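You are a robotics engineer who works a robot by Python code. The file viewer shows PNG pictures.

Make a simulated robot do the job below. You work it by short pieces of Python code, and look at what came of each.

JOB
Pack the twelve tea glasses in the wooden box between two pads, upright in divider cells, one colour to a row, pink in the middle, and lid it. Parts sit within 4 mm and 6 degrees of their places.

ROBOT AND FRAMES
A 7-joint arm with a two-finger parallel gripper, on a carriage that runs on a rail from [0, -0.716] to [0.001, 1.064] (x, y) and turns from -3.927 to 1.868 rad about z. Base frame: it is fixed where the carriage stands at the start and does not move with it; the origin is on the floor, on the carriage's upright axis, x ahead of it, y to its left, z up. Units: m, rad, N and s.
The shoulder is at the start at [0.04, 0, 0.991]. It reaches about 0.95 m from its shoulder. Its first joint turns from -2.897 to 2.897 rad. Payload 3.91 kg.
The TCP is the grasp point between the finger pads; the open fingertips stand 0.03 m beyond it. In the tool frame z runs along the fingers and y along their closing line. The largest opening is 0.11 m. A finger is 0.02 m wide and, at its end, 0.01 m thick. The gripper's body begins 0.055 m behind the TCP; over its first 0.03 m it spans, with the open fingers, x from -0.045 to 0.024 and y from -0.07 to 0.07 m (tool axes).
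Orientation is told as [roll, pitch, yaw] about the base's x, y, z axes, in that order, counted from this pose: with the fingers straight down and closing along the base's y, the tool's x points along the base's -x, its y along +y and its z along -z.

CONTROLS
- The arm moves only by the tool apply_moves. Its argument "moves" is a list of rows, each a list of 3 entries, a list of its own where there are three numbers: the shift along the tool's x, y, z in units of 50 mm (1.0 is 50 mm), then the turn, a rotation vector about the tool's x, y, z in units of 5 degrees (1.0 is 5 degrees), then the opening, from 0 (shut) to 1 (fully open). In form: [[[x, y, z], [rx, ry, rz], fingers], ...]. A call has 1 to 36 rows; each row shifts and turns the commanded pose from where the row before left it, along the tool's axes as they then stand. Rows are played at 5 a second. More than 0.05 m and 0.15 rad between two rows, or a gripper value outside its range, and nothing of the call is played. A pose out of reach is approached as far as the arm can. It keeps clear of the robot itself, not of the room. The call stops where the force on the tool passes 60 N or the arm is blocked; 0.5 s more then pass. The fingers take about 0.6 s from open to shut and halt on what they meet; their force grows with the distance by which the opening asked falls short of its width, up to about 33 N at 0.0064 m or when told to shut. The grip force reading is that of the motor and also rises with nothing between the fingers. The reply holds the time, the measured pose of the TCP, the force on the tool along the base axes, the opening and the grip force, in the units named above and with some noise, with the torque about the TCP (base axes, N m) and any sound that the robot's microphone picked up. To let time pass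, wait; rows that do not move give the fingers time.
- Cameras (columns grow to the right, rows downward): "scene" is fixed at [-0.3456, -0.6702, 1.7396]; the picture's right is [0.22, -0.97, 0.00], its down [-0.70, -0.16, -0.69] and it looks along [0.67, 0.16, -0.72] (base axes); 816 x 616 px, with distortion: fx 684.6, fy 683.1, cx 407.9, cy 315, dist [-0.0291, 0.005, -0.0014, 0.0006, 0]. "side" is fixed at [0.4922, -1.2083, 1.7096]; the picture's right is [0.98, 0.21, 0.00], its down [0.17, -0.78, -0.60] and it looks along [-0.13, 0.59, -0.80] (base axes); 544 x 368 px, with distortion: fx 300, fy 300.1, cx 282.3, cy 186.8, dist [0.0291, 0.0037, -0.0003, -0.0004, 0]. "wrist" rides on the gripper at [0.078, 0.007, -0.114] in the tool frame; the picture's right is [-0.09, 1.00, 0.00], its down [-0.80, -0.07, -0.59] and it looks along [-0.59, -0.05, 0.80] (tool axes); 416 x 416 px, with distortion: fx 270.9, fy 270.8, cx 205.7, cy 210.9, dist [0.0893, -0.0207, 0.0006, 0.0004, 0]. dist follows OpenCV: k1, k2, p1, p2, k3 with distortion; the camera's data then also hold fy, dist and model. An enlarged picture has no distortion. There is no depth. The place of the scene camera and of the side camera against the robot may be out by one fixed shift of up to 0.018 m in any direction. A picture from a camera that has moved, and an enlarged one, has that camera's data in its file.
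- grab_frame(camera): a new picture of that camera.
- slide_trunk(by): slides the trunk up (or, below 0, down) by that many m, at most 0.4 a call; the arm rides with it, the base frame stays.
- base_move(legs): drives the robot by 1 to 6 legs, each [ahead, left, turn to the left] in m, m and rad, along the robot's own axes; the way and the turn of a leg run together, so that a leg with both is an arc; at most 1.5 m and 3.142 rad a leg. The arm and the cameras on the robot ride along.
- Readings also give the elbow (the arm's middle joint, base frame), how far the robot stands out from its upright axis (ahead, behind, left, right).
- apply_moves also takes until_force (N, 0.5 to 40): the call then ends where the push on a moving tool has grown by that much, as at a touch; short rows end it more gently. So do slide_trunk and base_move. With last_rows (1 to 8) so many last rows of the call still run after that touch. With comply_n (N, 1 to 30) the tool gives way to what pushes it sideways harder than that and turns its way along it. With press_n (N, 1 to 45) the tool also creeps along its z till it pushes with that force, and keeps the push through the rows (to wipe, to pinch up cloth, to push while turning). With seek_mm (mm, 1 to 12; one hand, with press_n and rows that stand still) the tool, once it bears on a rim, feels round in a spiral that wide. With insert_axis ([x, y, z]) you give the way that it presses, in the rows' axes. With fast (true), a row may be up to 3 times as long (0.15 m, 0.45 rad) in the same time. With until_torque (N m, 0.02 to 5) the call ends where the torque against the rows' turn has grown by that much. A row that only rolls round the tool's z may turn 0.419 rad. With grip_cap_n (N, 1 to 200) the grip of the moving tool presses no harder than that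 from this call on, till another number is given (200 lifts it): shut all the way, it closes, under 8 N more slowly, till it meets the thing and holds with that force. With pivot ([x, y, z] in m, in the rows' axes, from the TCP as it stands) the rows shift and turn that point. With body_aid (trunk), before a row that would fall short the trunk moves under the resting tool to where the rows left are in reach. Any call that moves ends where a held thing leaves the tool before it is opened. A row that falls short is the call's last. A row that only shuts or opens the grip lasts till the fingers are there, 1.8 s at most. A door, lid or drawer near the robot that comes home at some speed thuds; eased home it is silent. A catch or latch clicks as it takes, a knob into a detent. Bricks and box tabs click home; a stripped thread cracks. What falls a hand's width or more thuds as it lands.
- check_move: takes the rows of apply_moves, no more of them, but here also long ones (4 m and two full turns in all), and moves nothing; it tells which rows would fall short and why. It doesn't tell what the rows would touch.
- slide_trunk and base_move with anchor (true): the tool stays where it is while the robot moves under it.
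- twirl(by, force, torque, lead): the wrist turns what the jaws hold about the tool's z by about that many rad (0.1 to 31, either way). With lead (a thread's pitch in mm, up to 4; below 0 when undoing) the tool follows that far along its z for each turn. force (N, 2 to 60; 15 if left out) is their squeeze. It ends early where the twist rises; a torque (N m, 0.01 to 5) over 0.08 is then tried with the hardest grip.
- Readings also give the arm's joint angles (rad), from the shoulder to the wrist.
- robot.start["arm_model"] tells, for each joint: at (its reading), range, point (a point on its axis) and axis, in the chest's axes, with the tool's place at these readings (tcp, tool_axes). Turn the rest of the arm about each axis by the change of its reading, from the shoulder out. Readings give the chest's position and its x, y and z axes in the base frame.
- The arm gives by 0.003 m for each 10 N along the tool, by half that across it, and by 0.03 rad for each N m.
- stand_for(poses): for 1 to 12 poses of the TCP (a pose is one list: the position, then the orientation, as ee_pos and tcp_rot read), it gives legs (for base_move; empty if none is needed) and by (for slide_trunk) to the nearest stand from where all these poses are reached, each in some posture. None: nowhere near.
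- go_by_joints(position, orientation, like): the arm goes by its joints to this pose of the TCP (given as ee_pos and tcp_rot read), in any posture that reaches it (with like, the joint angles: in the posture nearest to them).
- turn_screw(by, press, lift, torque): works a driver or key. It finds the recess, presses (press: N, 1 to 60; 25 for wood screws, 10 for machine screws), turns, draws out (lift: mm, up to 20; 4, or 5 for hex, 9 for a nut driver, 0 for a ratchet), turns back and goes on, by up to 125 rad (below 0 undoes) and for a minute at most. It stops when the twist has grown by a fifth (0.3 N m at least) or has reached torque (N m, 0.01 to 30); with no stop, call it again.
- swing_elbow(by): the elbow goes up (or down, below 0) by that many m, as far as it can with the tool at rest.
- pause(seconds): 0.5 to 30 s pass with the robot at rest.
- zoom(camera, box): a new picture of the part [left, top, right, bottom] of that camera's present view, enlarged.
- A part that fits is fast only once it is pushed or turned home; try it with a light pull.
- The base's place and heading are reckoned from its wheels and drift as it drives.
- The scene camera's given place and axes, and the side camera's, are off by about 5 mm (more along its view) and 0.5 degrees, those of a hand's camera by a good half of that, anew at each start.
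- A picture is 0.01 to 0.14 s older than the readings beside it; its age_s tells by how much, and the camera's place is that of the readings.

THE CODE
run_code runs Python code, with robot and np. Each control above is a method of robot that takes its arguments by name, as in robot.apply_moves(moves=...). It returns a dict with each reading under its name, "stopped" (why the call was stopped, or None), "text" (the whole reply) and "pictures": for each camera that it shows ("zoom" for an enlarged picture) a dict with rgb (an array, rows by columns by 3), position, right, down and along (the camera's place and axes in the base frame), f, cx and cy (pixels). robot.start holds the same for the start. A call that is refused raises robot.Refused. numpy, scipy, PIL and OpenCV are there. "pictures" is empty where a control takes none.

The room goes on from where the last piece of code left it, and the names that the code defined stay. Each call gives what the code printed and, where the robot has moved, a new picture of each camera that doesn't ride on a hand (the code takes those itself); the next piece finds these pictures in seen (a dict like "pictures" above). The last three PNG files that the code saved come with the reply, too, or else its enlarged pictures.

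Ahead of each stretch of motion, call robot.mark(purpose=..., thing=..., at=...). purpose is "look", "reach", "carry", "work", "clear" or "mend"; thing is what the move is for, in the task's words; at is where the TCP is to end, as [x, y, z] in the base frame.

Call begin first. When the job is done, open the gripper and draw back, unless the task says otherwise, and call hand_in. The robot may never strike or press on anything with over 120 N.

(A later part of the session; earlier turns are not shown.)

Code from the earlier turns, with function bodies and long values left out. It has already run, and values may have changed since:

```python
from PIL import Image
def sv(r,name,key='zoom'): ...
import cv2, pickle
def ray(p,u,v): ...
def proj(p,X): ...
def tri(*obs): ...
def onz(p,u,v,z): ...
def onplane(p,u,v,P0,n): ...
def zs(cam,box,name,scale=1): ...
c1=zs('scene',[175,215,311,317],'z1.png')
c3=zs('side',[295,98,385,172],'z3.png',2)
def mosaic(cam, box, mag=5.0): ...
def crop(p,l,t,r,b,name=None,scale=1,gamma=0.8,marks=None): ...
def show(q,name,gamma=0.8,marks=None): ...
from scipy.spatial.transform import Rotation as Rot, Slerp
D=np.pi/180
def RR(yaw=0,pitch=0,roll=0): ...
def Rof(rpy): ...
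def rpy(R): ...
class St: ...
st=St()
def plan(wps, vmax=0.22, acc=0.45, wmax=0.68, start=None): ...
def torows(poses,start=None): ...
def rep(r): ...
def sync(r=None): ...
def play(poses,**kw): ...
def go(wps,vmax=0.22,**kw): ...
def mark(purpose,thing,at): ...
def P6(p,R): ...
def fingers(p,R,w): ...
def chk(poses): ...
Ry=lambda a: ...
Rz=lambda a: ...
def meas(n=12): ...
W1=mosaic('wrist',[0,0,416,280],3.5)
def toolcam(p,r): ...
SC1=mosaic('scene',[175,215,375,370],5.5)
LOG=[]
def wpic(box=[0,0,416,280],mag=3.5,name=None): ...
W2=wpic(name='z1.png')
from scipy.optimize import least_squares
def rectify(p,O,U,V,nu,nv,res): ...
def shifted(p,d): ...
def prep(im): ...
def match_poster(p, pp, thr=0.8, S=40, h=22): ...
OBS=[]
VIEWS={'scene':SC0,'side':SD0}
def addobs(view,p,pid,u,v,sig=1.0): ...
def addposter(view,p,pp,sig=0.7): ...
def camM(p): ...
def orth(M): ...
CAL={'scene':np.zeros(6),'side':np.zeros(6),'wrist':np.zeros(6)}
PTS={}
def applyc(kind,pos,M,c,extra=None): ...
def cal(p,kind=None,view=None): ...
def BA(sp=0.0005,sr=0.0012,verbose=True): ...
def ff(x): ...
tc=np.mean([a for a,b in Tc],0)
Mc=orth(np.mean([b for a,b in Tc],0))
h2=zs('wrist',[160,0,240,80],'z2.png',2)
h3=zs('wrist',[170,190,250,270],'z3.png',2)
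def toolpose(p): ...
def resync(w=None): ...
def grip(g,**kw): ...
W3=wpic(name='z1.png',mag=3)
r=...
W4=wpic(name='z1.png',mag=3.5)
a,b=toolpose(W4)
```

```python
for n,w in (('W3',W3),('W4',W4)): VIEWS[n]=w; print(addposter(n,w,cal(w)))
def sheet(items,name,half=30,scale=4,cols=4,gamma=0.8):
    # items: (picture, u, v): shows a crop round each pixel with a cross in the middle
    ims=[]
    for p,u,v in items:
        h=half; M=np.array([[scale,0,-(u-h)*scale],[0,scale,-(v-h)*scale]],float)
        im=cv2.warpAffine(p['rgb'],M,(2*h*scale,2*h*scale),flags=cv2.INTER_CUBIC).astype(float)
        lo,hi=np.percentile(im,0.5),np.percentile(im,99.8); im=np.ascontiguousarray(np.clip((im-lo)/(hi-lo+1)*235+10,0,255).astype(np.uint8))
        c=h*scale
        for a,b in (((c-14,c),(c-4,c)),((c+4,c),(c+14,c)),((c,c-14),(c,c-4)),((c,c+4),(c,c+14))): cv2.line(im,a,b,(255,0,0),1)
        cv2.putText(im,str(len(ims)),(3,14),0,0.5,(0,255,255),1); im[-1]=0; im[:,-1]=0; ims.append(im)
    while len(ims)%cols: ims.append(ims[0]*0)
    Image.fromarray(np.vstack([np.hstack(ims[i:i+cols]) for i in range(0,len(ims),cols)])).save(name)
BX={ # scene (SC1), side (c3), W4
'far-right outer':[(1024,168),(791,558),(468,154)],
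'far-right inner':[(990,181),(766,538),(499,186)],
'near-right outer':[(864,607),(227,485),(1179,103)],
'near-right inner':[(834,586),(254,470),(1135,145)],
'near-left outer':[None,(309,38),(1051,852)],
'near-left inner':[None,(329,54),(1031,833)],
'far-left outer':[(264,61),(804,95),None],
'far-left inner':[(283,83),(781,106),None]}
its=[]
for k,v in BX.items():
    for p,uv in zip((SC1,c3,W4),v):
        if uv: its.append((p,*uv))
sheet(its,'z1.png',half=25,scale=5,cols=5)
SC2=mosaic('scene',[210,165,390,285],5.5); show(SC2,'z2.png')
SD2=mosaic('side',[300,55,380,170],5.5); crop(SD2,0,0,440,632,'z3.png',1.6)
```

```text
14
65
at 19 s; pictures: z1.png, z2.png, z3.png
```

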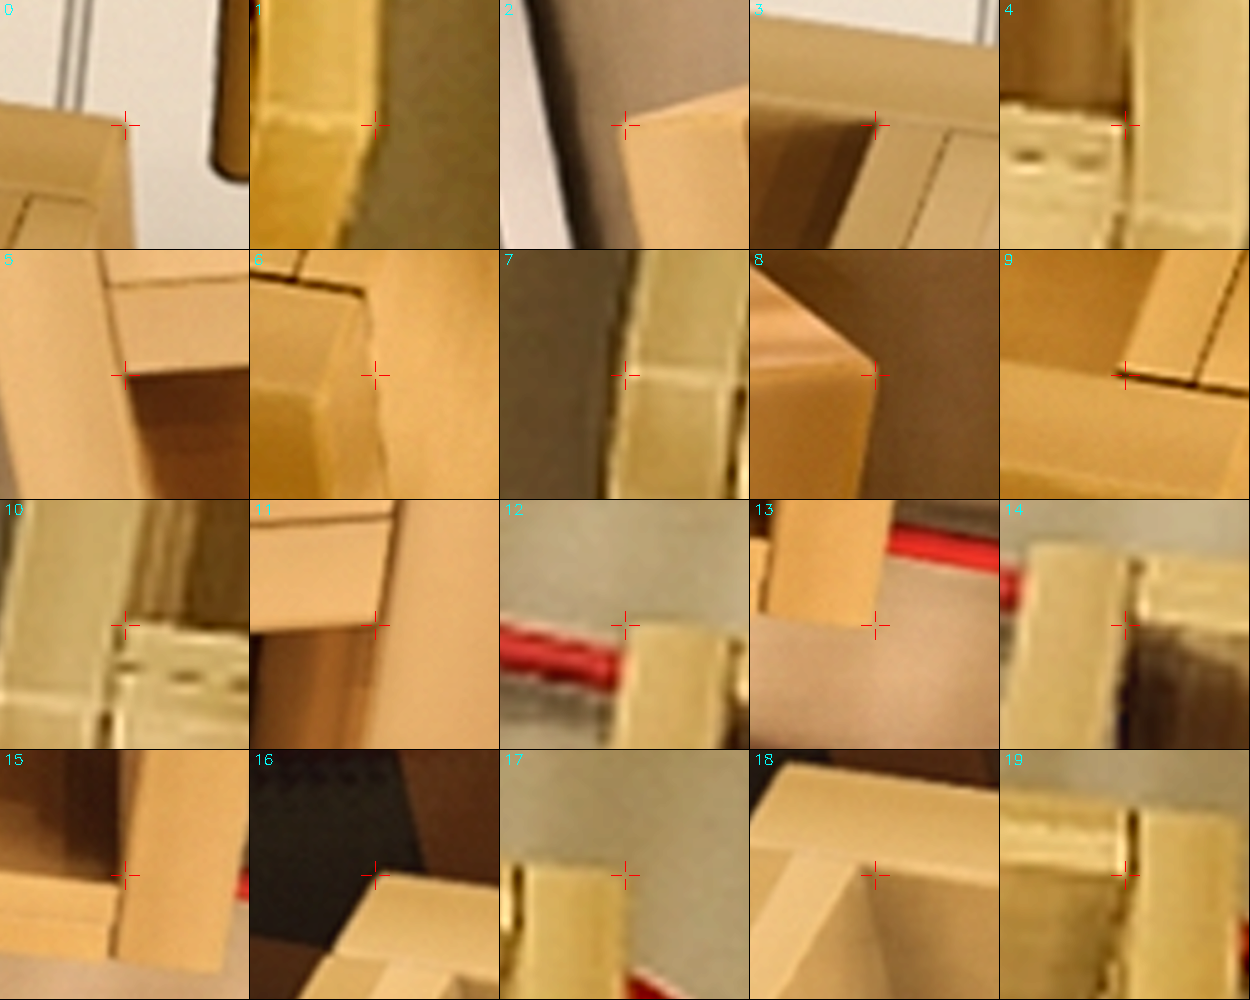

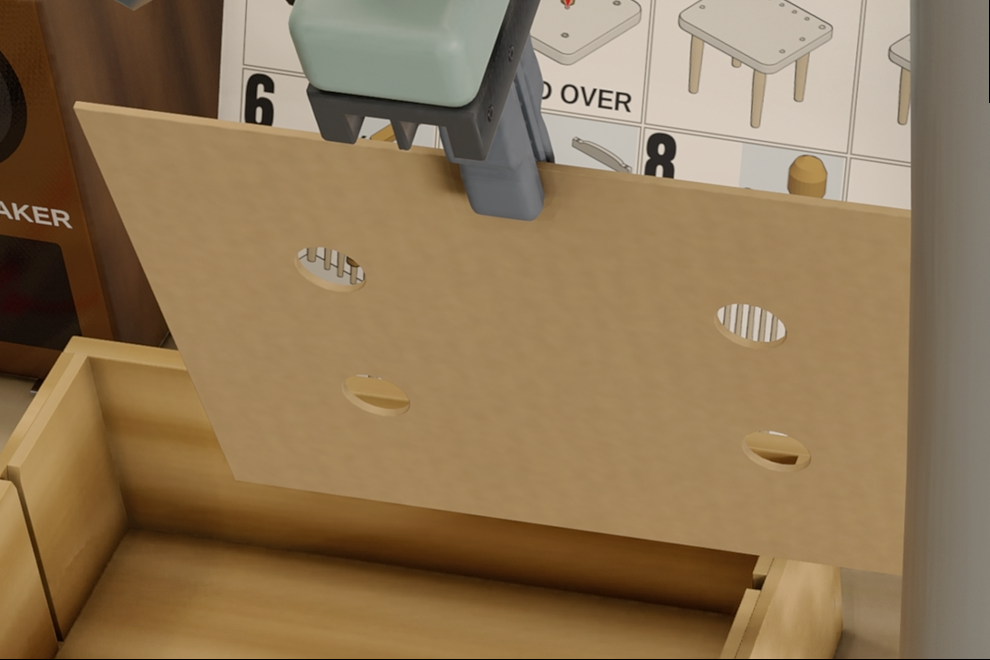

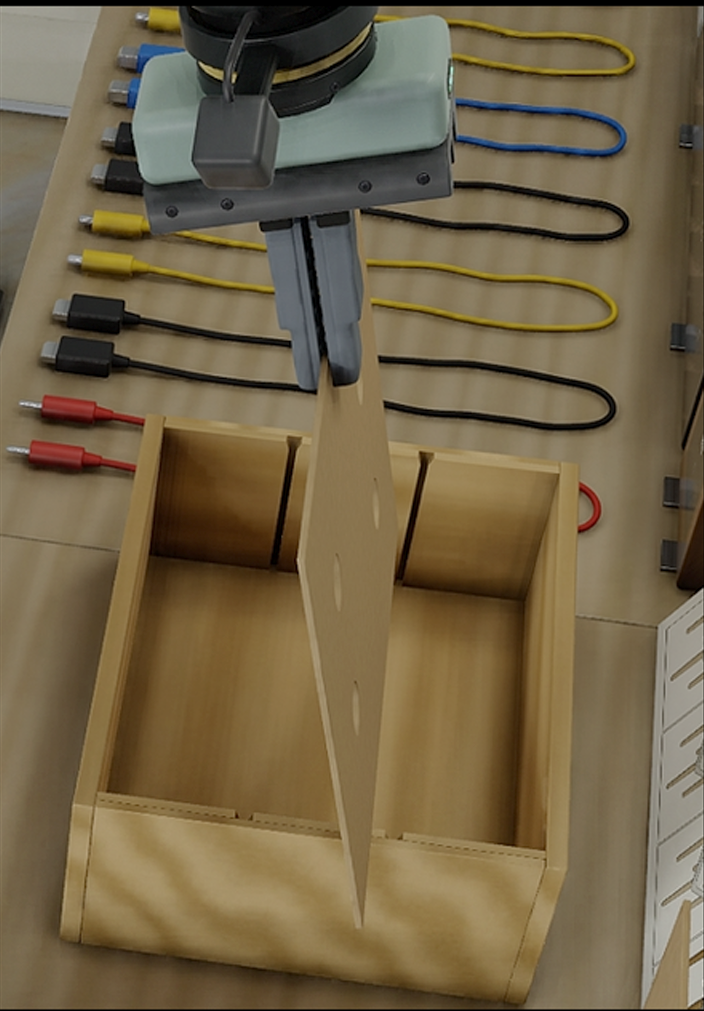

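```python
BX={'far-right outer':[(1024,167),(791.5,557.5),(467,154)],'far-right inner':[(990,180.5),(766.5,534.5),(499,186)],
'near-right outer':[(852,610),(226.5,484.5),(1179,100)],'near-right inner':[(832,585.5),(253,469),(1135.5,145)],
'near-left outer':[None,(310.5,37),(1050.5,852)],'near-left inner':[None,(330,54),(1030,835)],
'far-left outer':[(266,60.5),(804.5,93),None],'far-left inner':[(280.5,81),(782.5,105.5),None]}
OBS=[o for o in OBS if not (isinstance(o[1],str) and o[1].startswith('box') and 'outer' in o[1])]
for k in list(PTS):
    if isinstance(k,str) and k.startswith('box') and 'outer' in k: del PTS[k]
for k,v in BX.items():
    for vn,p,uv,s in zip(('scene','side','W4'),(SC1,c3,W4),v,(1,1.3,1)):
        if uv: addobs(vn,p,'B '+k,*uv,s)
addobs('W3',W3,'lid far-left',830,610,1.0); addobs('W3',W3,'box near-right bottom',1050,719,2.5); addobs('W4',W4,'box near-right bottom',1152,79,2.5)
BA()
for k,v in PTS.items():
    if isinstance(k,str) and k[:2] in ('B ','bo','li','ho'): print(k,v)
SD2c=crop(SD2,0,0,440,632,None,1.6)
sheet([(SC2,75,102),(SC2,237,480),(SC2,331,269),(SC2,751,325),(SC2,376,395),(SC2,776,451),(SD2c,299,560),(SD2c,359,928),(SD2c,376,503),(SD2c,337,581),(SD2c,356,707),(SD2c,397,533)],'z1.png',half=42,scale=3,cols=4)
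```

```text
scene [ 2.  12.4 -5.5] [-0.28 -0.06  0.25] +- [2.8 2.5 3.8] [0.09 0.16 0.14]
side [ 2.5  8.3 -1.1] [ 0.29 -0.31  0.09] +- [3.5 3.6 3.2] [0.09 0.16 0.14]
wrist [-1.5 -0.4  2.1] [-0.22 -0.01 -0.18] +- [2.2 2.1 2.4] [0.11 0.14 0.15]
W1 [ 0.1 -0.   0.2] [ 0.02 -0.02 -0.03] +- [0.5 0.5 0.5] [0.06 0.06 0.05]
W2 [-0.3 -0.  -0.3] [-0.02  0.03  0.04] +- [0.4 0.5 0.5] [0.06 0.06 0.06]
W3 [ 0.  -0.  -0.1] [-0.01 -0.   -0.01] +- [0.4 0.5 0.5] [0.07 0.07 0.06]
W4 [0.2 0.1 0.2] [ 0.02 -0.03  0.01] +- [0.5 0.5 0.5] [0.06 0.06 0.06]
scene 255 median err 0.1; side 267 median err 0.11; W1 43 median err 0.25; W2 27 median err 4.35; W3 16 median err 8.92; W4 72 median err 0.1; [('W1', 'lid far-right', 4.2)]
hole UL [ 0.6379 -0.5193  0.8992]
hole LL [ 0.6383 -0.5192  0.8322]
hole UR [ 0.6383 -0.6535  0.8984]
hole LR [ 0.6385 -0.6535  0.8315]
box near-right bottom [ 0.4202 -0.3429  0.7617]
box far-right bottom [ 0.6412 -0.3361  0.7609]
lid far-left [ 0.5505 -0.4384  0.7774]
lid far-right [ 0.5511 -0.7271  0.7768]
lid near-left [ 0.3293 -0.4396  0.7766]
lid near-right [ 0.3304 -0.7279  0.7754]
B far-right outer [ 0.641  -0.3365  0.8539]
B far-right inner [ 0.6308 -0.3269  0.8543]
B near-right outer [ 0.4202 -0.3431  0.8529]
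B near-right inner [ 0.4294 -0.3328  0.8528]
B near-left outer [ 0.4117 -0.0561  0.8541]
B near-left inner [ 0.4216 -0.0618  0.8507]
B far-left outer [ 0.6322 -0.0491  0.855 ]
B far-left inner [ 0.6233 -0.0585  0.8541]
at 19 s; pictures: z1.png
```

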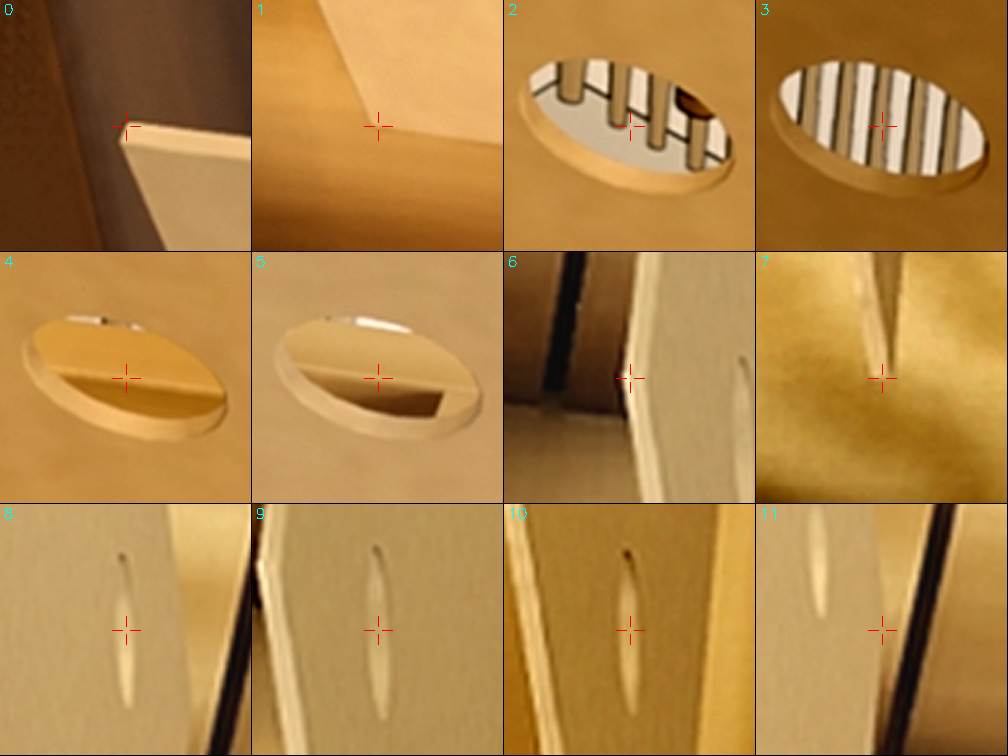

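```python
def resid(view):
    p=cal(VIEWS[view],view=view); out=[]
    for o in OBS:
        if o[0]==view and o[1] in PTS:
            uv=np.array([p['cx']+p['f']*o[2],p['cy']+p['f']*o[3]]); out.append((o[1],np.round(uv),np.round(proj(p,PTS[o[1]])[0]-uv,1),[q[0] for q in OBS if q[1]==o[1]]))
    return out
for v in ('W2','W3'):
    for o in resid(v): print(v,o)
```

```text
W2 (('fan', 35), array([-145.,  -70.]), array([ 0.4, -0.3]), ['side', 'scene', 'W1', 'W2'])
W2 (('fan', 46), array([340., -86.]), array([-0.,  0.]), ['side', 'W2'])
W2 (('fan', 48), array([381., -78.]), array([-30. ,  -5.6]), ['side', 'W2', 'W3'])
W2 (('fan', 52), array([417.,  91.]), array([-5. ,  0.8]), ['side', 'W2', 'W3'])
W2 (('fan', 87), array([266., 137.]), array([-0.6,  0.2]), ['side', 'W2', 'W3'])
W2 (('fan', 93), array([203., -95.]), array([-0.,  0.]), ['side', 'W2'])
W2 (('fan', 111), array([-140.,  323.]), array([ 0., -0.]), ['side', 'scene', 'W2'])
W2 (('fan', 125), array([  -3., -114.]), array([51.9, 90.5]), ['side', 'W2', 'W3'])
W2 (('chair', 16), array([435., 817.]), array([-0. ,  0.1]), ['side', 'W2'])
W2 (('chair', 17), array([415., 770.]), array([-0.1,  0. ]), ['side', 'W2', 'W3'])
W2 (('chair', 29), array([ 529., 1038.]), array([ 8.7, 10.9]), ['side', 'scene', 'W2', 'W4'])
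W2 (('chair', 31), array([ 113., 1079.]), array([ 16.9, -13.9]), ['side', 'scene', 'W2'])
W2 (('chair', 47), array([442., 858.]), array([-4. ,  0.2]), ['side', 'scene', 'W2'])
W2 (('chair', 66), array([ 562., 1035.]), array([6.5, 1.3]), ['side', 'scene', 'W2', 'W4'])
W2 (('chair', 70), array([ 382., 1052.]), array([-9.1,  0.3]), ['side', 'scene', 'W2'])
W2 (('chair', 78), array([492., 721.]), array([0.1, 0. ]), ['side', 'W2', 'W3'])
W2 (('chair', 79), array([ 248., 1067.]), array([ 5.2, -8.1]), ['side', 'scene', 'W2'])
W2 (('chair', 89), array([ 529., 1039.]), array([  5.6, -10.3]), ['side', 'scene', 'W2', 'W4'])
W2 (('chair', 101), array([  72., 1084.]), array([-0.3,  0. ]), ['side', 'scene', 'W2'])
W2 (('chair', 103), array([ 605., 1030.]), array([  4.9, -20.5]), ['side', 'scene', 'W2', 'W4'])
W2 (('chair', 106), array([ 396., 1053.]), array([-22.7,  19.7]), ['side', 'scene', 'W2'])
W2 (('chair', 112), array([ 201., 1068.]), array([ 1. , -2.9]), ['side', 'scene', 'W2'])
W2 (('chair', 115), array([ 310., 1061.]), array([-0.8,  1.9]), ['side', 'scene', 'W2'])
W2 (('chair', 118), array([ 408., 1050.]), array([7.8, 3.2]), ['side', 'scene', 'W2', 'W4'])
W2 (('chair', 126), array([ 117., 1076.]), array([ 0.3, -0.8]), ['side', 'scene', 'W2'])
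W2 ('lid far-left', array([941., 638.]), array([-0.7, -1.2]), ['scene', 'side', 'W1', 'W2', 'W3'])
W2 ('box near-right bottom', array([1181.,  761.]), array([-0.5,  0.7]), ['scene', 'side', 'W2', 'W3', 'W4'])
W3 (('fan', 48), array([238., -90.]), array([-0.1,  0.1]), ['side', 'W2', 'W3'])
W3 (('fan', 52), array([315.,  87.]), array([-5.3,  5.8]), ['side', 'W2', 'W3'])
W3 (('fan', 87), array([148., 137.]), array([0.8, 4.5]), ['side', 'W2', 'W3'])
W3 (('fan', 95), array([  86., -111.]), array([ 0., -0.]), ['side', 'W3'])
W3 (('fan', 117), array([-145.,  164.]), array([ 0., -0.]), ['side', 'scene', 'W1', 'W3'])
W3 (('fan', 125), array([-137.,   14.]), array([ 17.7, -46.4]), ['side', 'W2', 'W3'])
W3 (('chair', 17), array([318., 756.]), array([ 0., -0.]), ['side', 'W2', 'W3'])
W3 (('chair', 69), array([459., 895.]), array([  7.2, -30.8]), ['side', 'scene', 'W3', 'W4'])
W3 (('chair', 78), array([397., 700.]), array([-0.1, -0. ]), ['side', 'W2', 'W3'])
W3 (('chair', 81), array([417., 900.]), array([ 2.5, 10.5]), ['side', 'scene', 'W3', 'W4'])
W3 (('chair', 82), array([479., 894.]), array([  7.7, -26. ]), ['side', 'scene', 'W3', 'W4'])
W3 (('chair', 85), array([414., 900.]), array([  5.7, -16.4]), ['side', 'scene', 'W3', 'W4'])
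W3 (('chair', 86), array([176., 928.]), array([ 25.7, -16.2]), ['side', 'scene', 'W3'])
W3 (('chair', 125), array([502., 890.]), array([10.8, -5.8]), ['side', 'scene', 'W3', 'W4'])
W3 ('lid far-left', array([830., 610.]), array([-1.7,  0.5]), ['scene', 'side', 'W1', 'W2', 'W3'])
W3 ('box near-right bottom', array([1050.,  719.]), array([-0.6,  1. ]), ['scene', 'side', 'W2', 'W3', 'W4'])
at 19 s; pictures: none, as the robot has not moved
```

```python
def inside(p,uv,m=45):
    H,W=p['rgb'].shape[:2]; return m<uv[0]<W-m and m<uv[1]<H-m
def okobs(o):
    if o[0] in('scene','side') or isinstance(o[1],str): return True
    p=VIEWS[o[0]]; return inside(p,(p['cx']+p['f']*o[2],p['cy']+p['f']*o[3]),60)
OBS=[o for o in OBS if okobs(o) and o[1] not in (('fan',52),('fan',87),('chair',47))]
def addposter(view,p,pp,sig=0.7):
    m={k:uv for k,uv in match_poster(p,pp,thr=0.85,S=20).items() if inside(p,uv,60)}
    for pid,uv in m.items(): addobs(view,p,pid,*uv,sig)
    return len(m)
OBS=[o for o in OBS if not(o[1]=='B near-left inner')]; PTS.pop('B near-left inner')
BA()
B={k[2:]:v for k,v in PTS.items() if isinstance(k,str) and k.startswith('B ')}
def fitbox():
    B={k[2:]:v for k,v in PTS.items() if isinstance(k,str) and k.startswith('B ')}
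    def f(x):
        e=[]
        for k,v in B.items():
            sx=1 if 'far' in k else -1; sy=1 if 'left' in k else -1
            a,b=(x[4],x[5]) if 'outer' in k else (x[6],x[7])
            e+=list(x[:3]+Rz(x[3])@[sx*a,sy*b,0]-v)
        return np.array(e)*1e3
    s=least_squares(f,[0.526,-0.196,0.854,1.7,.11,.144,.1,.134]); print(s.x,np.round(s.fun,1)); return s.x
bx=fitbox()
print('floor',tri((cal(c1,'scene'),353,279),(cal(c3,'side'),744,250)))
def fitpad(w,view,obs):
    tp,tR=toolpose(w)
    def f(x):
        Rp=tR@Rot.from_rotvec(x[3:6]).as_matrix(); c=tp+tR@x[:3]; e=[]
        for p,uv,(a,b,d) in obs:
            a=a*x[6] if abs(a)==1 else a; d=d*x[7] if abs(d)==1 else d
            e+=list((proj(p,c+Rp@[a,b,d])[0]-uv))
        return e
    s=least_squares(f,[0,0,0.112,0,0,0,0.132,0.099]); print(np.round(s.x[:3]*1e3,1),np.round(s.x[3:6]/D,2),s.x[6:],np.round(s.fun,1)); return s.x
sc=cal(SC2); sd=cal(SD2c); t=0.0015
padfit=fitpad(W4,'W4',[(sc,(73,107),(-1,t,-1)),(sc,(235.5,480),(-1,t,1)),(sc,(330,269),(-.067,t,-.0335)),(sc,(750.5,325.5),(.067,t,-.0335)),(sc,(375.5,395),(-.067,t,.0335)),(sc,(776,450.5),(.067,t,.0335)),
 (sd,(299,558),(1,0,-1)),(sd,(358.5,928),(1,0,1)),(sd,(375.5,503),(-.067,-t,.0335)),(sd,(337.5,582),(.067,-t,-.0335)),(sd,(356,708),(.067,-t,.0335))])
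```

```text
scene [ 3.2 13.2 -5.3] [-0.29  0.06  0.2 ] +- [2.7 2.4 3.7] [0.09 0.15 0.13]
side [ 1.3  9.8 -2.4] [ 0.28 -0.16  0.05] +- [3.4 3.3 3.1] [0.09 0.16 0.13]
wrist [-0.2 -0.3  0.8] [-0.16  0.1  -0.04] +- [2.1 2.1 2.3] [0.1  0.14 0.14]
W1 [ 0.  -0.   0.1] [ 0.    0.   -0.02] +- [0.5 0.5 0.5] [0.06 0.06 0.05]
W2 [-0.3 -0.2 -0.1] [-0.03  0.04  0.02] +- [0.4 0.4 0.4] [0.06 0.06 0.06]
W3 [0.1 0.1 0.1] [ 0.01 -0.02 -0.  ] +- [0.4 0.4 0.5] [0.06 0.06 0.06]
W4 [ 0.1  0.1 -0. ] [ 0.02 -0.02  0.01] +- [0.5 0.5 0.5] [0.06 0.06 0.05]
scene 254 median err 0.09; side 258 median err 0.1; W1 30 median err 0.12; W2 5 median err 0.11; W3 4 median err 0.2; W4 64 median err 0.08; [('W1', 'lid far-right', 4.1)]
[ 0.5235 -0.1973  0.8548  1.6444  0.1101  0.1434  0.1006  0.1337] [-0.2  0.1  0.2  0.2 -0.1 -0.2 -0.   0.1  0.5  0.  -0.2  0.8  0.   0.1 -0.2  0.1  0.2 -0.9 -0.2 -0.3 -0.1]
floor (array([ 0.6205, -0.0593,  0.7705]), [0.001, 0.001])
[ -1.6  -1.1 113. ] [0.09 0.07 0.05] [0.1318 0.0987] [ 0.1 -0.1 -0.1  0.1  0.4  0.2 -0.2  0.7  0.5 -0.1  0.2  0.4  0.6  0.   0.5 -0.   0.4 -0.2 -0.4 -0.6 -0.3 -0.9]
at 19 s; pictures: none, as the robot has not moved
```

```python
FLOOR=0.7705; RIM=0.8548
def BP(u,v,z): 
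    q=bx[:3]+Rz(bx[3])@[u,v,0]; q[2]=z; return q
def toB(X): 
    q=Rz(-bx[3])@(np.array(X)-bx[:3]); q[2]=X[2]; return q
def resync(k=1.0,w=None,kr=None):
    w=w or robot.grab_frame(camera='wrist')['pictures']['wrist']
    a,b=toolpose(w); r=st.last
    LOG.append((np.array(w['position']),camM(w),(np.array(r['ee_pos']),Rof(r['tcp_rot'])),(st.p.copy(),st.R.copy())))
    rv=Rot.from_matrix(b@st.R.T).as_rotvec()
    print('   cam-derived',a,np.round(rpy(b)/D,2),' off cmd',np.round((a-st.p)*1e3,1),np.round(rv/D,2))
    st.p=st.p+k*(a-st.p); st.R=Rot.from_rotvec((k if kr is None else kr)*rv).as_matrix()@st.R
    return a,b
def padpose(u,v,z,theta,fit):
    Rp=Rz(bx[3])@Ry(-(90-theta))@RR(90); R=Rp@Rot.from_rotvec(fit[3:6]).as_matrix().T
    c=BP(u,v,z)-Rp@[0,0,fit[7]]
    return dict(p=c-R@fit[:3],R=R)
resync(0.8,kr=0.5)
w=padpose(0.055,0,RIM+0.008,50,padfit); print(w['p'])
mark('carry','first pad',w['p'])
r=go([w],vmax=0.15)
a,b=resync(0)
W5=wpic(name='z1.png',mag=3.5)
SC3=mosaic('scene',[175,165,385,365],5); 
def padlines(tp,tR,x):
    Rp=tR@Rot.from_rotvec(x[3:6]).as_matrix(); c=tp+tR@x[:3]
    return [np.array([c+Rp@[i*x[6],s*0.0015,j*x[7]] for i,j in ((1,1),(1,-1),(-1,-1),(-1,1),(1,1))]) for s in (1,)]
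def boxlines(z=None):
    return [np.array([BP(i*bx[6],j*bx[7],z or RIM) for i,j in ((1,1),(1,-1),(-1,-1),(-1,1),(1,1))])]
show(cal(SC3),'z2.png',marks=padlines(a,b,padfit)+boxlines())
SD3=mosaic('side',[280,65,380,170],5.5); crop(cal(SD3),0,0,550,577,'z3.png',1.7,marks=padlines(a,b,padfit)+boxlines())
```

```text
cam-derived [ 0.4893 -0.2906  1.0862] [-15.11  -0.21  91.79]  off cmd [-0.7 -0.6  1.2] [ 0.21 -0.1  -0.01]
[ 0.4418 -0.2014  1.0244]
t 20.6 pos [0.443, -0.2019, 1.0245] rpy deg [-39.99  -0.06  91.79] | err mm [ 1.2 -0.5  0.1] deg [ 0.04 -0.08  0.06] | F [-0.2, 0.3, 0.2] T [-0.02, 0.05, 0.02] w 0.0016 gf 32.8 stop None
    ["joints allow a turn about the tool's z of: [2.618, -3.316]"]
   cam-derived [ 0.4402 -0.202   1.0232] [-40.01  -0.    91.77]  off cmd [-1.6 -0.6 -1.2] [-0.02 -0.1   0.05]
at 21 s; pictures: scene, side, z1.png, z2.png, z3.png
```

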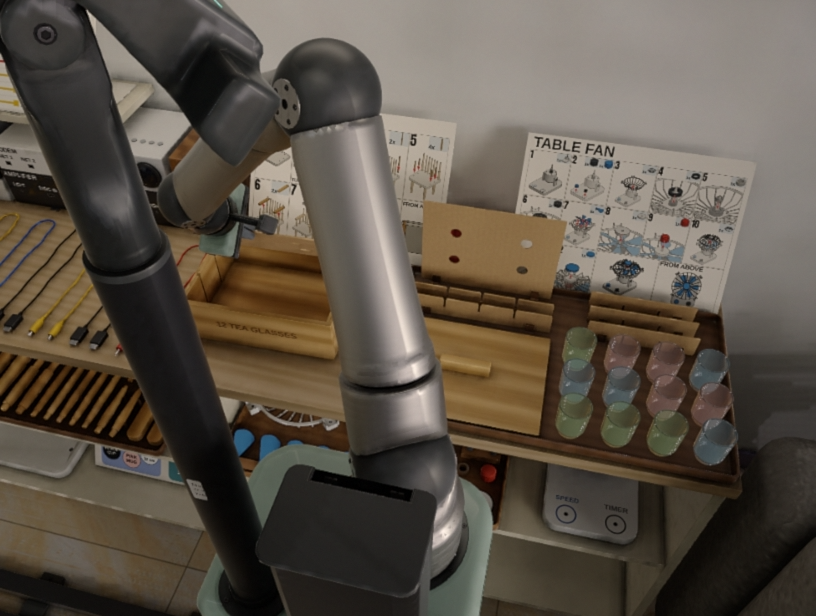

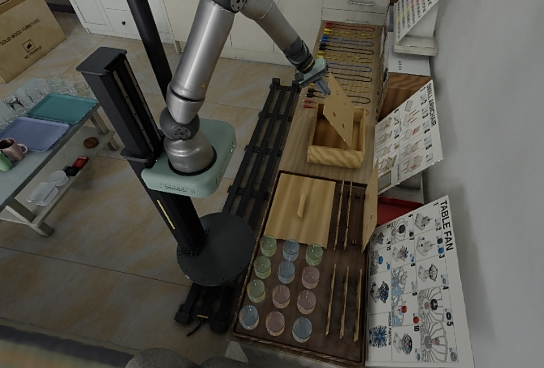

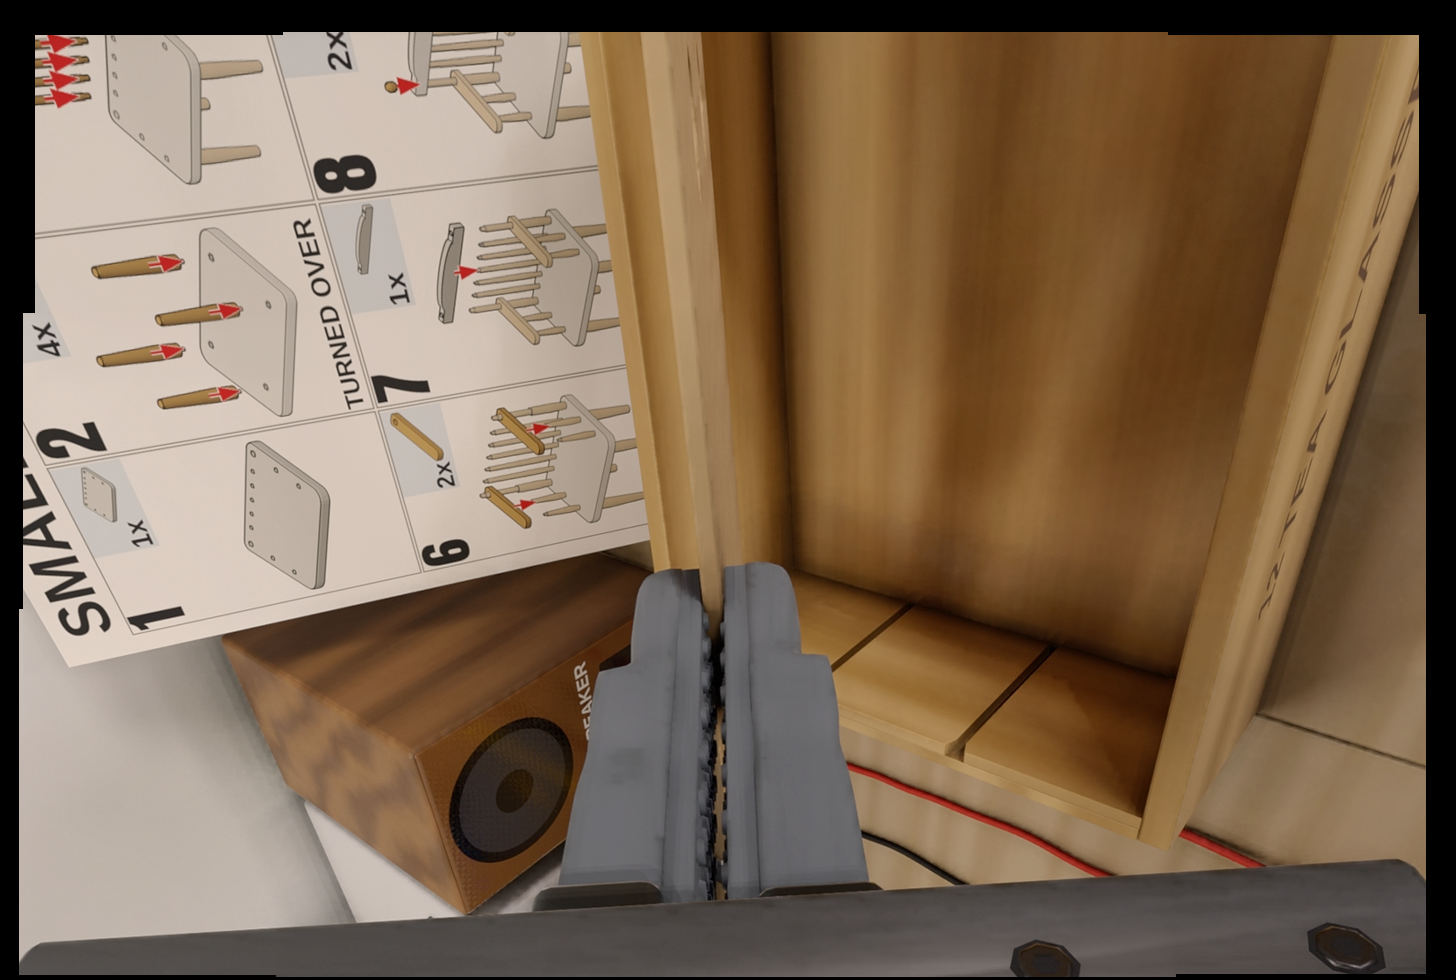

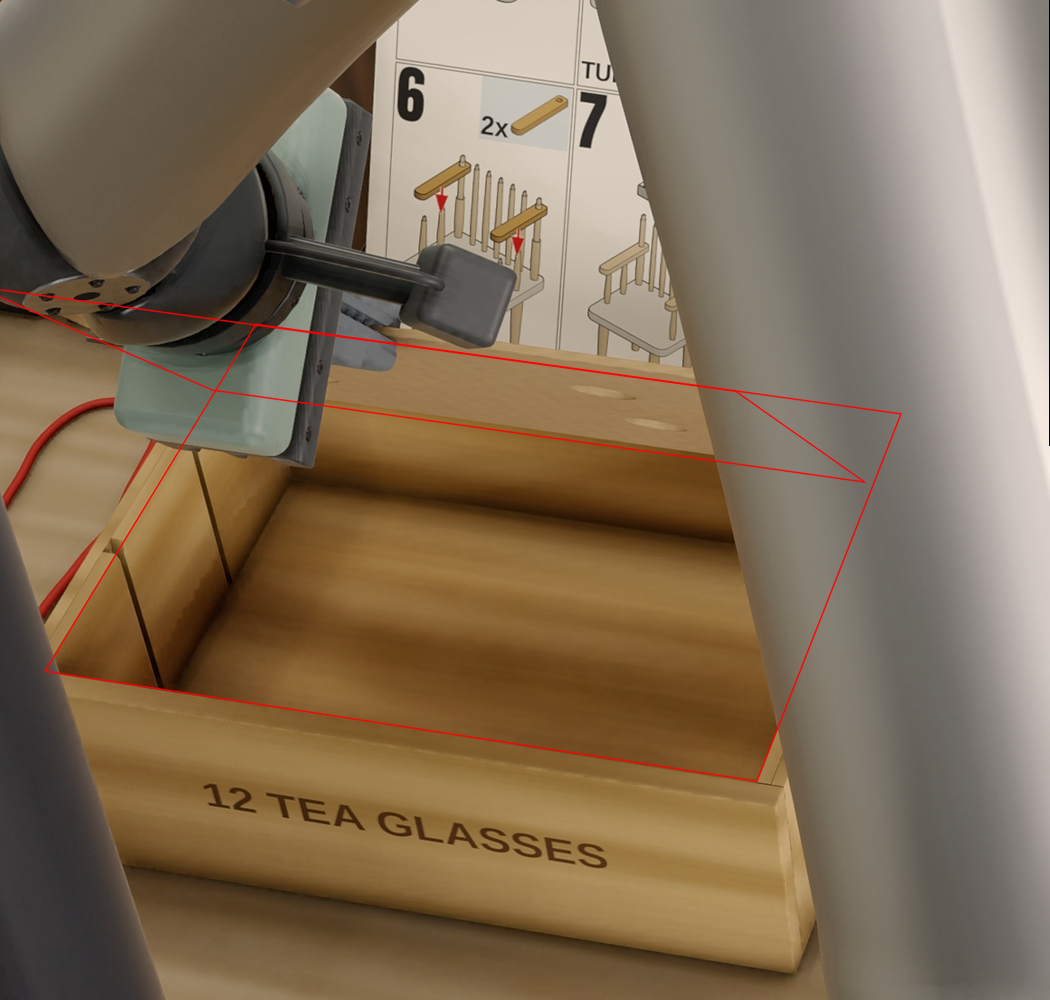

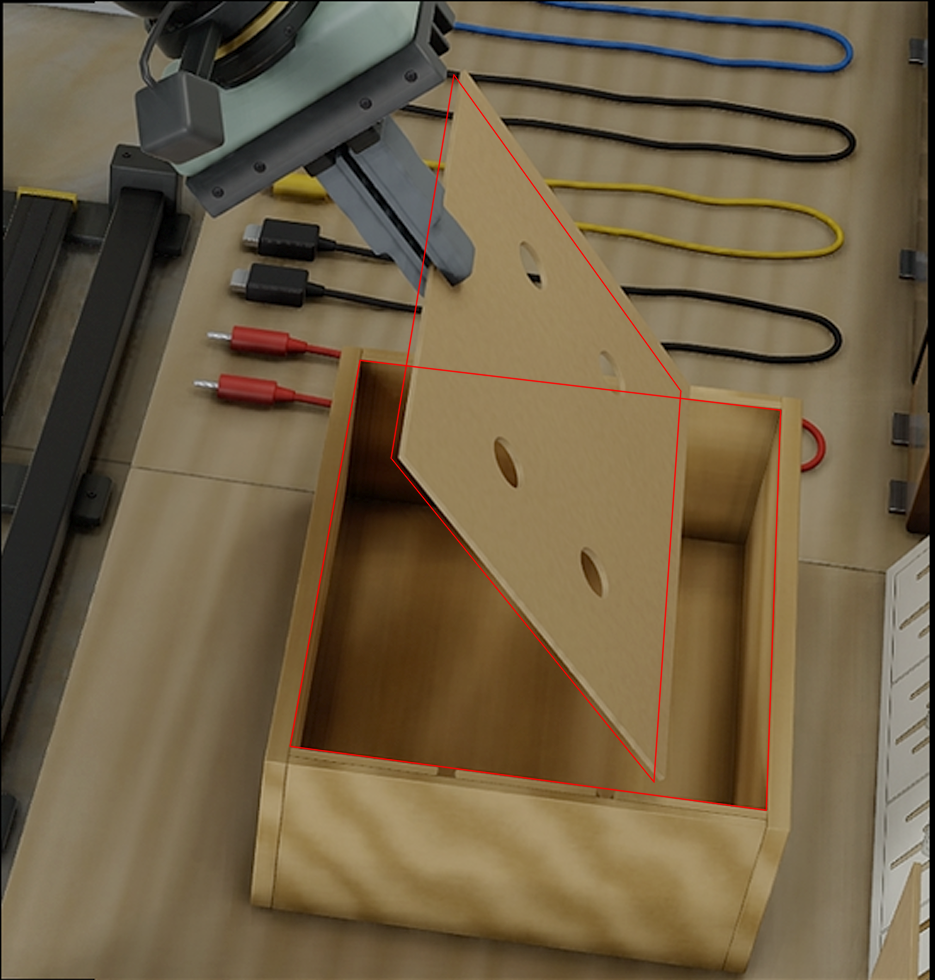

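```python
VIEWS['W5']=W5; print(addposter('W5',W5,cal(W5)))
addobs('W5',W5,'B near-left outer',1170,851,1.5)
BA(sp=0.001,sr=0.0015)
bx=fitbox()
for n in ('W1','W2','W3','W4','W5'):
    w=VIEWS[n]; a,b=toolpose(w); c=cal(w,view=n); c0=cal(w)
    dR=camM(c)@camM(c0).T; a2=c['position']+dR@(a-c0['position'])
    print(n,'vision',a2,np.round(rpy(dR@b)/D,2),'cam-vis',np.round((a-a2)*1e3,1),'ee-vis',np.round((w['tcp'][0]-a2)*1e3,1),'cmd-vis',np.round((w['cmd'][0]-a2)*1e3,1))
SD3c=crop(SD3,0,0,550,577,None,1.7)
sheet([(SD3c,460,71),(SD3c,400,458),(SD3c,661,780),(SD3c,689,390),(SD3c,532,265),(SD3c,611,372),(SD3c,509,462),(SD3c,595,572),(SC3,604,393),(SC3,657,425)],'z1.png',half=42,scale=3,cols=5)
```

```text
50
scene [ 3.3 14.2 -7.6] [-0.37  0.07  0.16] +- [3.  2.7 3.4] [0.11 0.16 0.13]
side [ 0.5 10.6 -4.2] [ 0.2  -0.17  0.01] +- [3.2 3.5 2.8] [0.11 0.16 0.14]
wrist [ 0.1 -2.   2.5] [-0.11  0.04 -0.03] +- [1.9 2.  2. ] [0.12 0.13 0.15]
W1 [ 0.1 -0.1  0.3] [ 0.    0.   -0.01] +- [0.9 0.9 0.9] [0.07 0.08 0.06]
W2 [-0.6 -0.5 -0.2] [-0.03  0.03  0.02] +- [0.7 0.7 0.7] [0.08 0.08 0.08]
W3 [ 0.1 -0.1  0.1] [-0.   -0.01  0.01] +- [0.8 0.7 0.8] [0.08 0.08 0.08]
W4 [-0.2  0.1 -0.5] [-0.01  0.02  0.03] +- [0.7 0.7 0.7] [0.07 0.07 0.06]
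W5 [0.6 0.5 0.4] [ 0.06 -0.04 -0.01] +- [0.9 0.8 0.8] [0.07 0.07 0.07]
scene 254 median err 0.09; side 263 median err 0.11; W1 30 median err 0.13; W2 5 median err 0.05; W3 4 median err 0.13; W4 64 median err 0.07; W5 51 median err 0.1; [('W1', 'lid far-right', 4.1)]
[ 0.5235 -0.1979  0.8516  1.5428  0.1101  0.1438  0.1005  0.1338] [-0.2 -0.1 -0.2  0.  -0.  -0.7 -0.2  0.1  0.  -0.1  0.1  0.3  0.4 -0.9  1.5  0.3  0.8 -0.9 -0.1  0.  -0.1]
W1 vision [ 0.3592 -0.7979  1.1307] [ 0.35 -0.09 55.23] cam-vis [-0.1  0.1 -0.3] ee-vis [ 0.1 -1.1 -0.9] cmd-vis [ 0.8 -2.1 -0.7]
W2 vision [ 0.6335 -0.5876  1.035 ] [-0.01 -0.1  89.86] cam-vis [0.7 0.6 0.3] ee-vis [ 0.4  0.7 -0. ] cmd-vis [ 2.5 -2.4 -0. ]
W3 vision [ 0.6354 -0.5881  0.9795] [ 0.11 -0.   90.25] cam-vis [-0.1  0.1 -0.1] ee-vis [ 2.   0.3 -0.5] cmd-vis [ 0.   1.1 -1.5]
W4 vision [ 0.489  -0.2905  1.0857] [-15.09  -0.2   91.82] cam-vis [ 0.3 -0.1  0.5] ee-vis [1.1 0.2 0.7] cmd-vis [ 1.   0.5 -0.7]
W5 vision [ 0.4408 -0.2014  1.0237] [-40.06  -0.06  91.77] cam-vis [-0.7 -0.6 -0.5] ee-vis [ 2.2 -0.5  0.8] cmd-vis [0.9 0.  0.7]
at 21 s; pictures: z1.png
```

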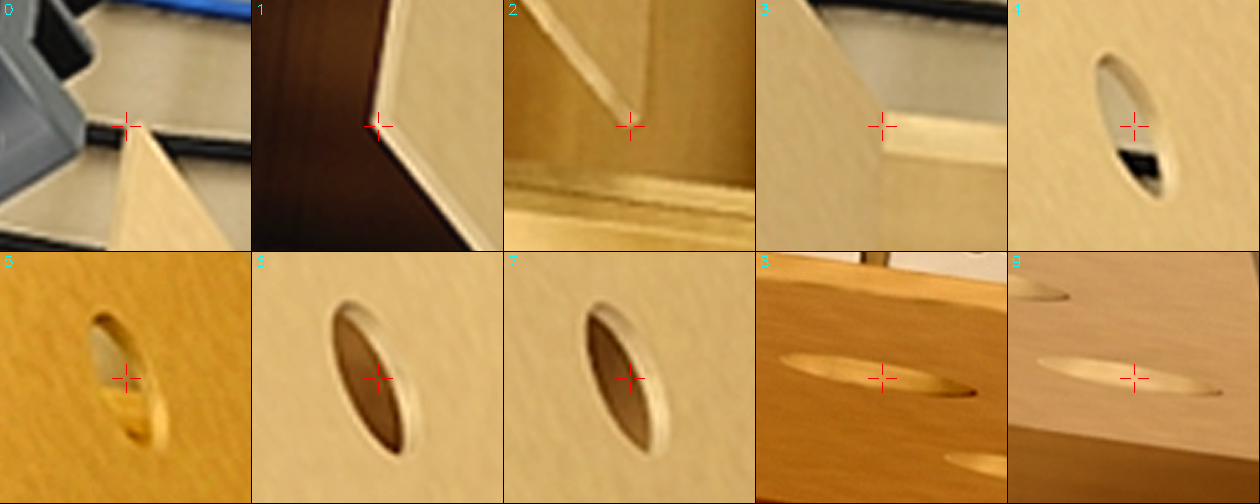

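```python
OBS=[o for o in OBS if not(o[0]=='W5' and o[1]=='B near-left outer')]
BA(sp=0.001,sr=0.0015,verbose=False); print(CAL['wrist']*1e3)
bx=fitbox()
def toolv(n):
    w=VIEWS[n]; a,b=toolpose(w); c=cal(w,view=n); c0=cal(w); dR=camM(c)@camM(c0).T
    return c['position']+dR@(a-c0['position']),dR@b
def fitpad(tp,tR,obs,dims=None):
    def f(x):
        Rp=tR@Rot.from_rotvec(x[3:6]).as_matrix(); c=tp+tR@x[:3]; e=[]
        for p,uv,(a,b,d) in obs:
            a=a*x[6] if abs(a)==1 else a; d=d*x[7] if abs(d)==1 else d
            e+=list((proj(p,c+Rp@[a,b,d])[0]-uv))
        if dims: e+=[(x[6]-dims[0])*1e4,(x[7]-dims[1])*1e4]
        return e
    s=least_squares(f,[0,0,0.112,0,0,0,0.132,0.099]); print(np.round(s.x[:3]*1e3,1),np.round(s.x[3:6]/D,2),s.x[6:],np.round(s.fun,1)); return s.x
sc=cal(SC2); sd=cal(SD2c)
pf4=fitpad(*toolv('W4'),[(sc,(73,107),(-1,t,-1)),(sc,(235.5,480),(-1,t,1)),(sc,(330,269),(-.067,t,-.0335)),(sc,(750.5,325.5),(.067,t,-.0335)),(sc,(375.5,395),(-.067,t,.0335)),(sc,(776,450.5),(.067,t,.0335)),
 (sd,(299,558),(1,0,-1)),(sd,(358.5,928),(1,0,1)),(sd,(375.5,503),(-.067,-t,.0335)),(sd,(337.5,582),(.067,-t,-.0335)),(sd,(356,708),(.067,-t,.0335))])
sc=cal(SC3); sd=cal(SD3c)
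pf5=fitpad(*toolv('W5'),[(sd,(397.5,457),(1,t,-1)),(sd,(660,780),(1,t,1)),(sd,(466,70),(-1,-t,-1)),(sd,(532,265),(-.067,-t,-.0335)),(sd,(611.5,373),(-.067,-t,.0335)),(sd,(509,462),(.067,-t,-.0335)),(sd,(594,572),(.067,-t,.0335)),(sc,(602.5,391.5),(.067,t,-.0335)),(sc,(655.5,424.5),(.067,t,.0335))],dims=(pf4[6],pf4[7]))
tp,tR=toolv('W5'); print(tp,st.p)
for x in (pf4,pf5): print([toB(q) for q in padlines(tp,tR,x)[0][:4]])
print('floor',tri((cal(c1,'scene'),353,279),(cal(c3,'side'),744,250)),tri((cal(c1,'scene'),353,279),(cal(W5,view='W5'),796,567)), 'table',PTS['box near-right bottom'])
```

```text
[ 0.0604 -2.0575  2.4665 -2.0403  0.5608 -0.5056]
[ 0.5236 -0.1982  0.8519  1.6025  0.1101  0.1433  0.1006  0.1337] [-0.1  0.2  0.   0.2 -0.1 -0.4 -0.   0.2  0.3  0.  -0.2  0.6 -0.   0.2 -0.1  0.1  0.1 -0.7 -0.2 -0.3  0.2]
[ -0.8  -0.9 115.3] [0.09 0.16 0.11] [0.1317 0.0987] [ 0.  -0.1 -0.1  0.   0.3  0.2 -0.2  0.7  0.5 -0.1  0.2  0.5  0.7  0.   0.4 -0.   0.4 -0.3 -0.4 -0.6 -0.2 -0.9]
[ -0.4  -0.8 116. ] [-0.03  0.11 -0.05] [0.1317 0.0986] [ 0.2 -0.6 -0.4  0.2 -1.5 -1.3  0.9  0.4  0.7  0.8  0.1  0.1  0.5 -0.3  0.4  0.8 -0.2 -0.  -0.1 -0.4]
[ 0.4408 -0.2014  1.0237] [ 0.4418 -0.2014  1.0244]
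[array([ 0.0545, -0.1315,  0.8596]), array([-0.0728, -0.1315,  1.0105]), array([-0.0727,  0.1319,  1.0105]), array([0.0545, 0.1319, 0.8597])]
[array([ 0.0549, -0.1319,  0.8591]), array([-0.0719, -0.132 ,  1.0101]), array([-0.0725,  0.1314,  1.0099]), array([0.0543, 0.1316, 0.8588])]
floor (array([ 0.6208, -0.0604,  0.7674]), [0.001, 0.001]) (array([ 0.6194, -0.0617,  0.7675]), [0.0002, 0.0002]) table [ 0.4176 -0.3446  0.7602]
at 21 s; pictures: none, as the robot has not moved
```

```python
RIM=bx[2]; FLOOR=0.7675
padfit=(pf4+2*pf5)/3
st.p=(st.p+tp)/2
w1=padpose(0.066,0,RIM-0.012,47,padfit); w1.update(v=0.05,r=0.02)
w2=padpose(0.090,0,FLOOR+0.018,33,padfit); w2.update(v=0.12,r=0.02)
w3=padpose(0.0983,0,FLOOR+0.0025,30,padfit); w3.update(v=0.03)
mark('carry','first pad',w3['p'])
r=go([w1,w2,w3],vmax=0.15)
a,b=resync(0)
SD4=mosaic('side',[280,85,380,170],5.5); crop(cal(SD4),0,0,550,467,'z3.png',1.9,marks=padlines(st.p,st.R,padfit)+boxlines())
W6=wpic(name='z1.png',mag=3)
```

```text
t 23.7 pos [0.437, -0.2015, 0.8765] rpy deg [-60.1   -0.11  91.85] | err mm [ 1.1 -0.1 -0. ] deg [ 0.06 -0.11  0.13] | F [0.3, -0.6, -0.6] T [0.0, 0.04, -0.02] w 0.0016 gf 33.0 stop None
    ["joints allow a turn about the tool's z of: [2.618, -5.061]"]
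   cam-derived [ 0.4362 -0.2026  0.8751] [-60.18  -0.17  91.73]  off cmd [ 0.3 -1.2 -1.4] [ 0.12 -0.19  0.01]
at 24 s; pictures: scene, side, z3.png, z1.png
```

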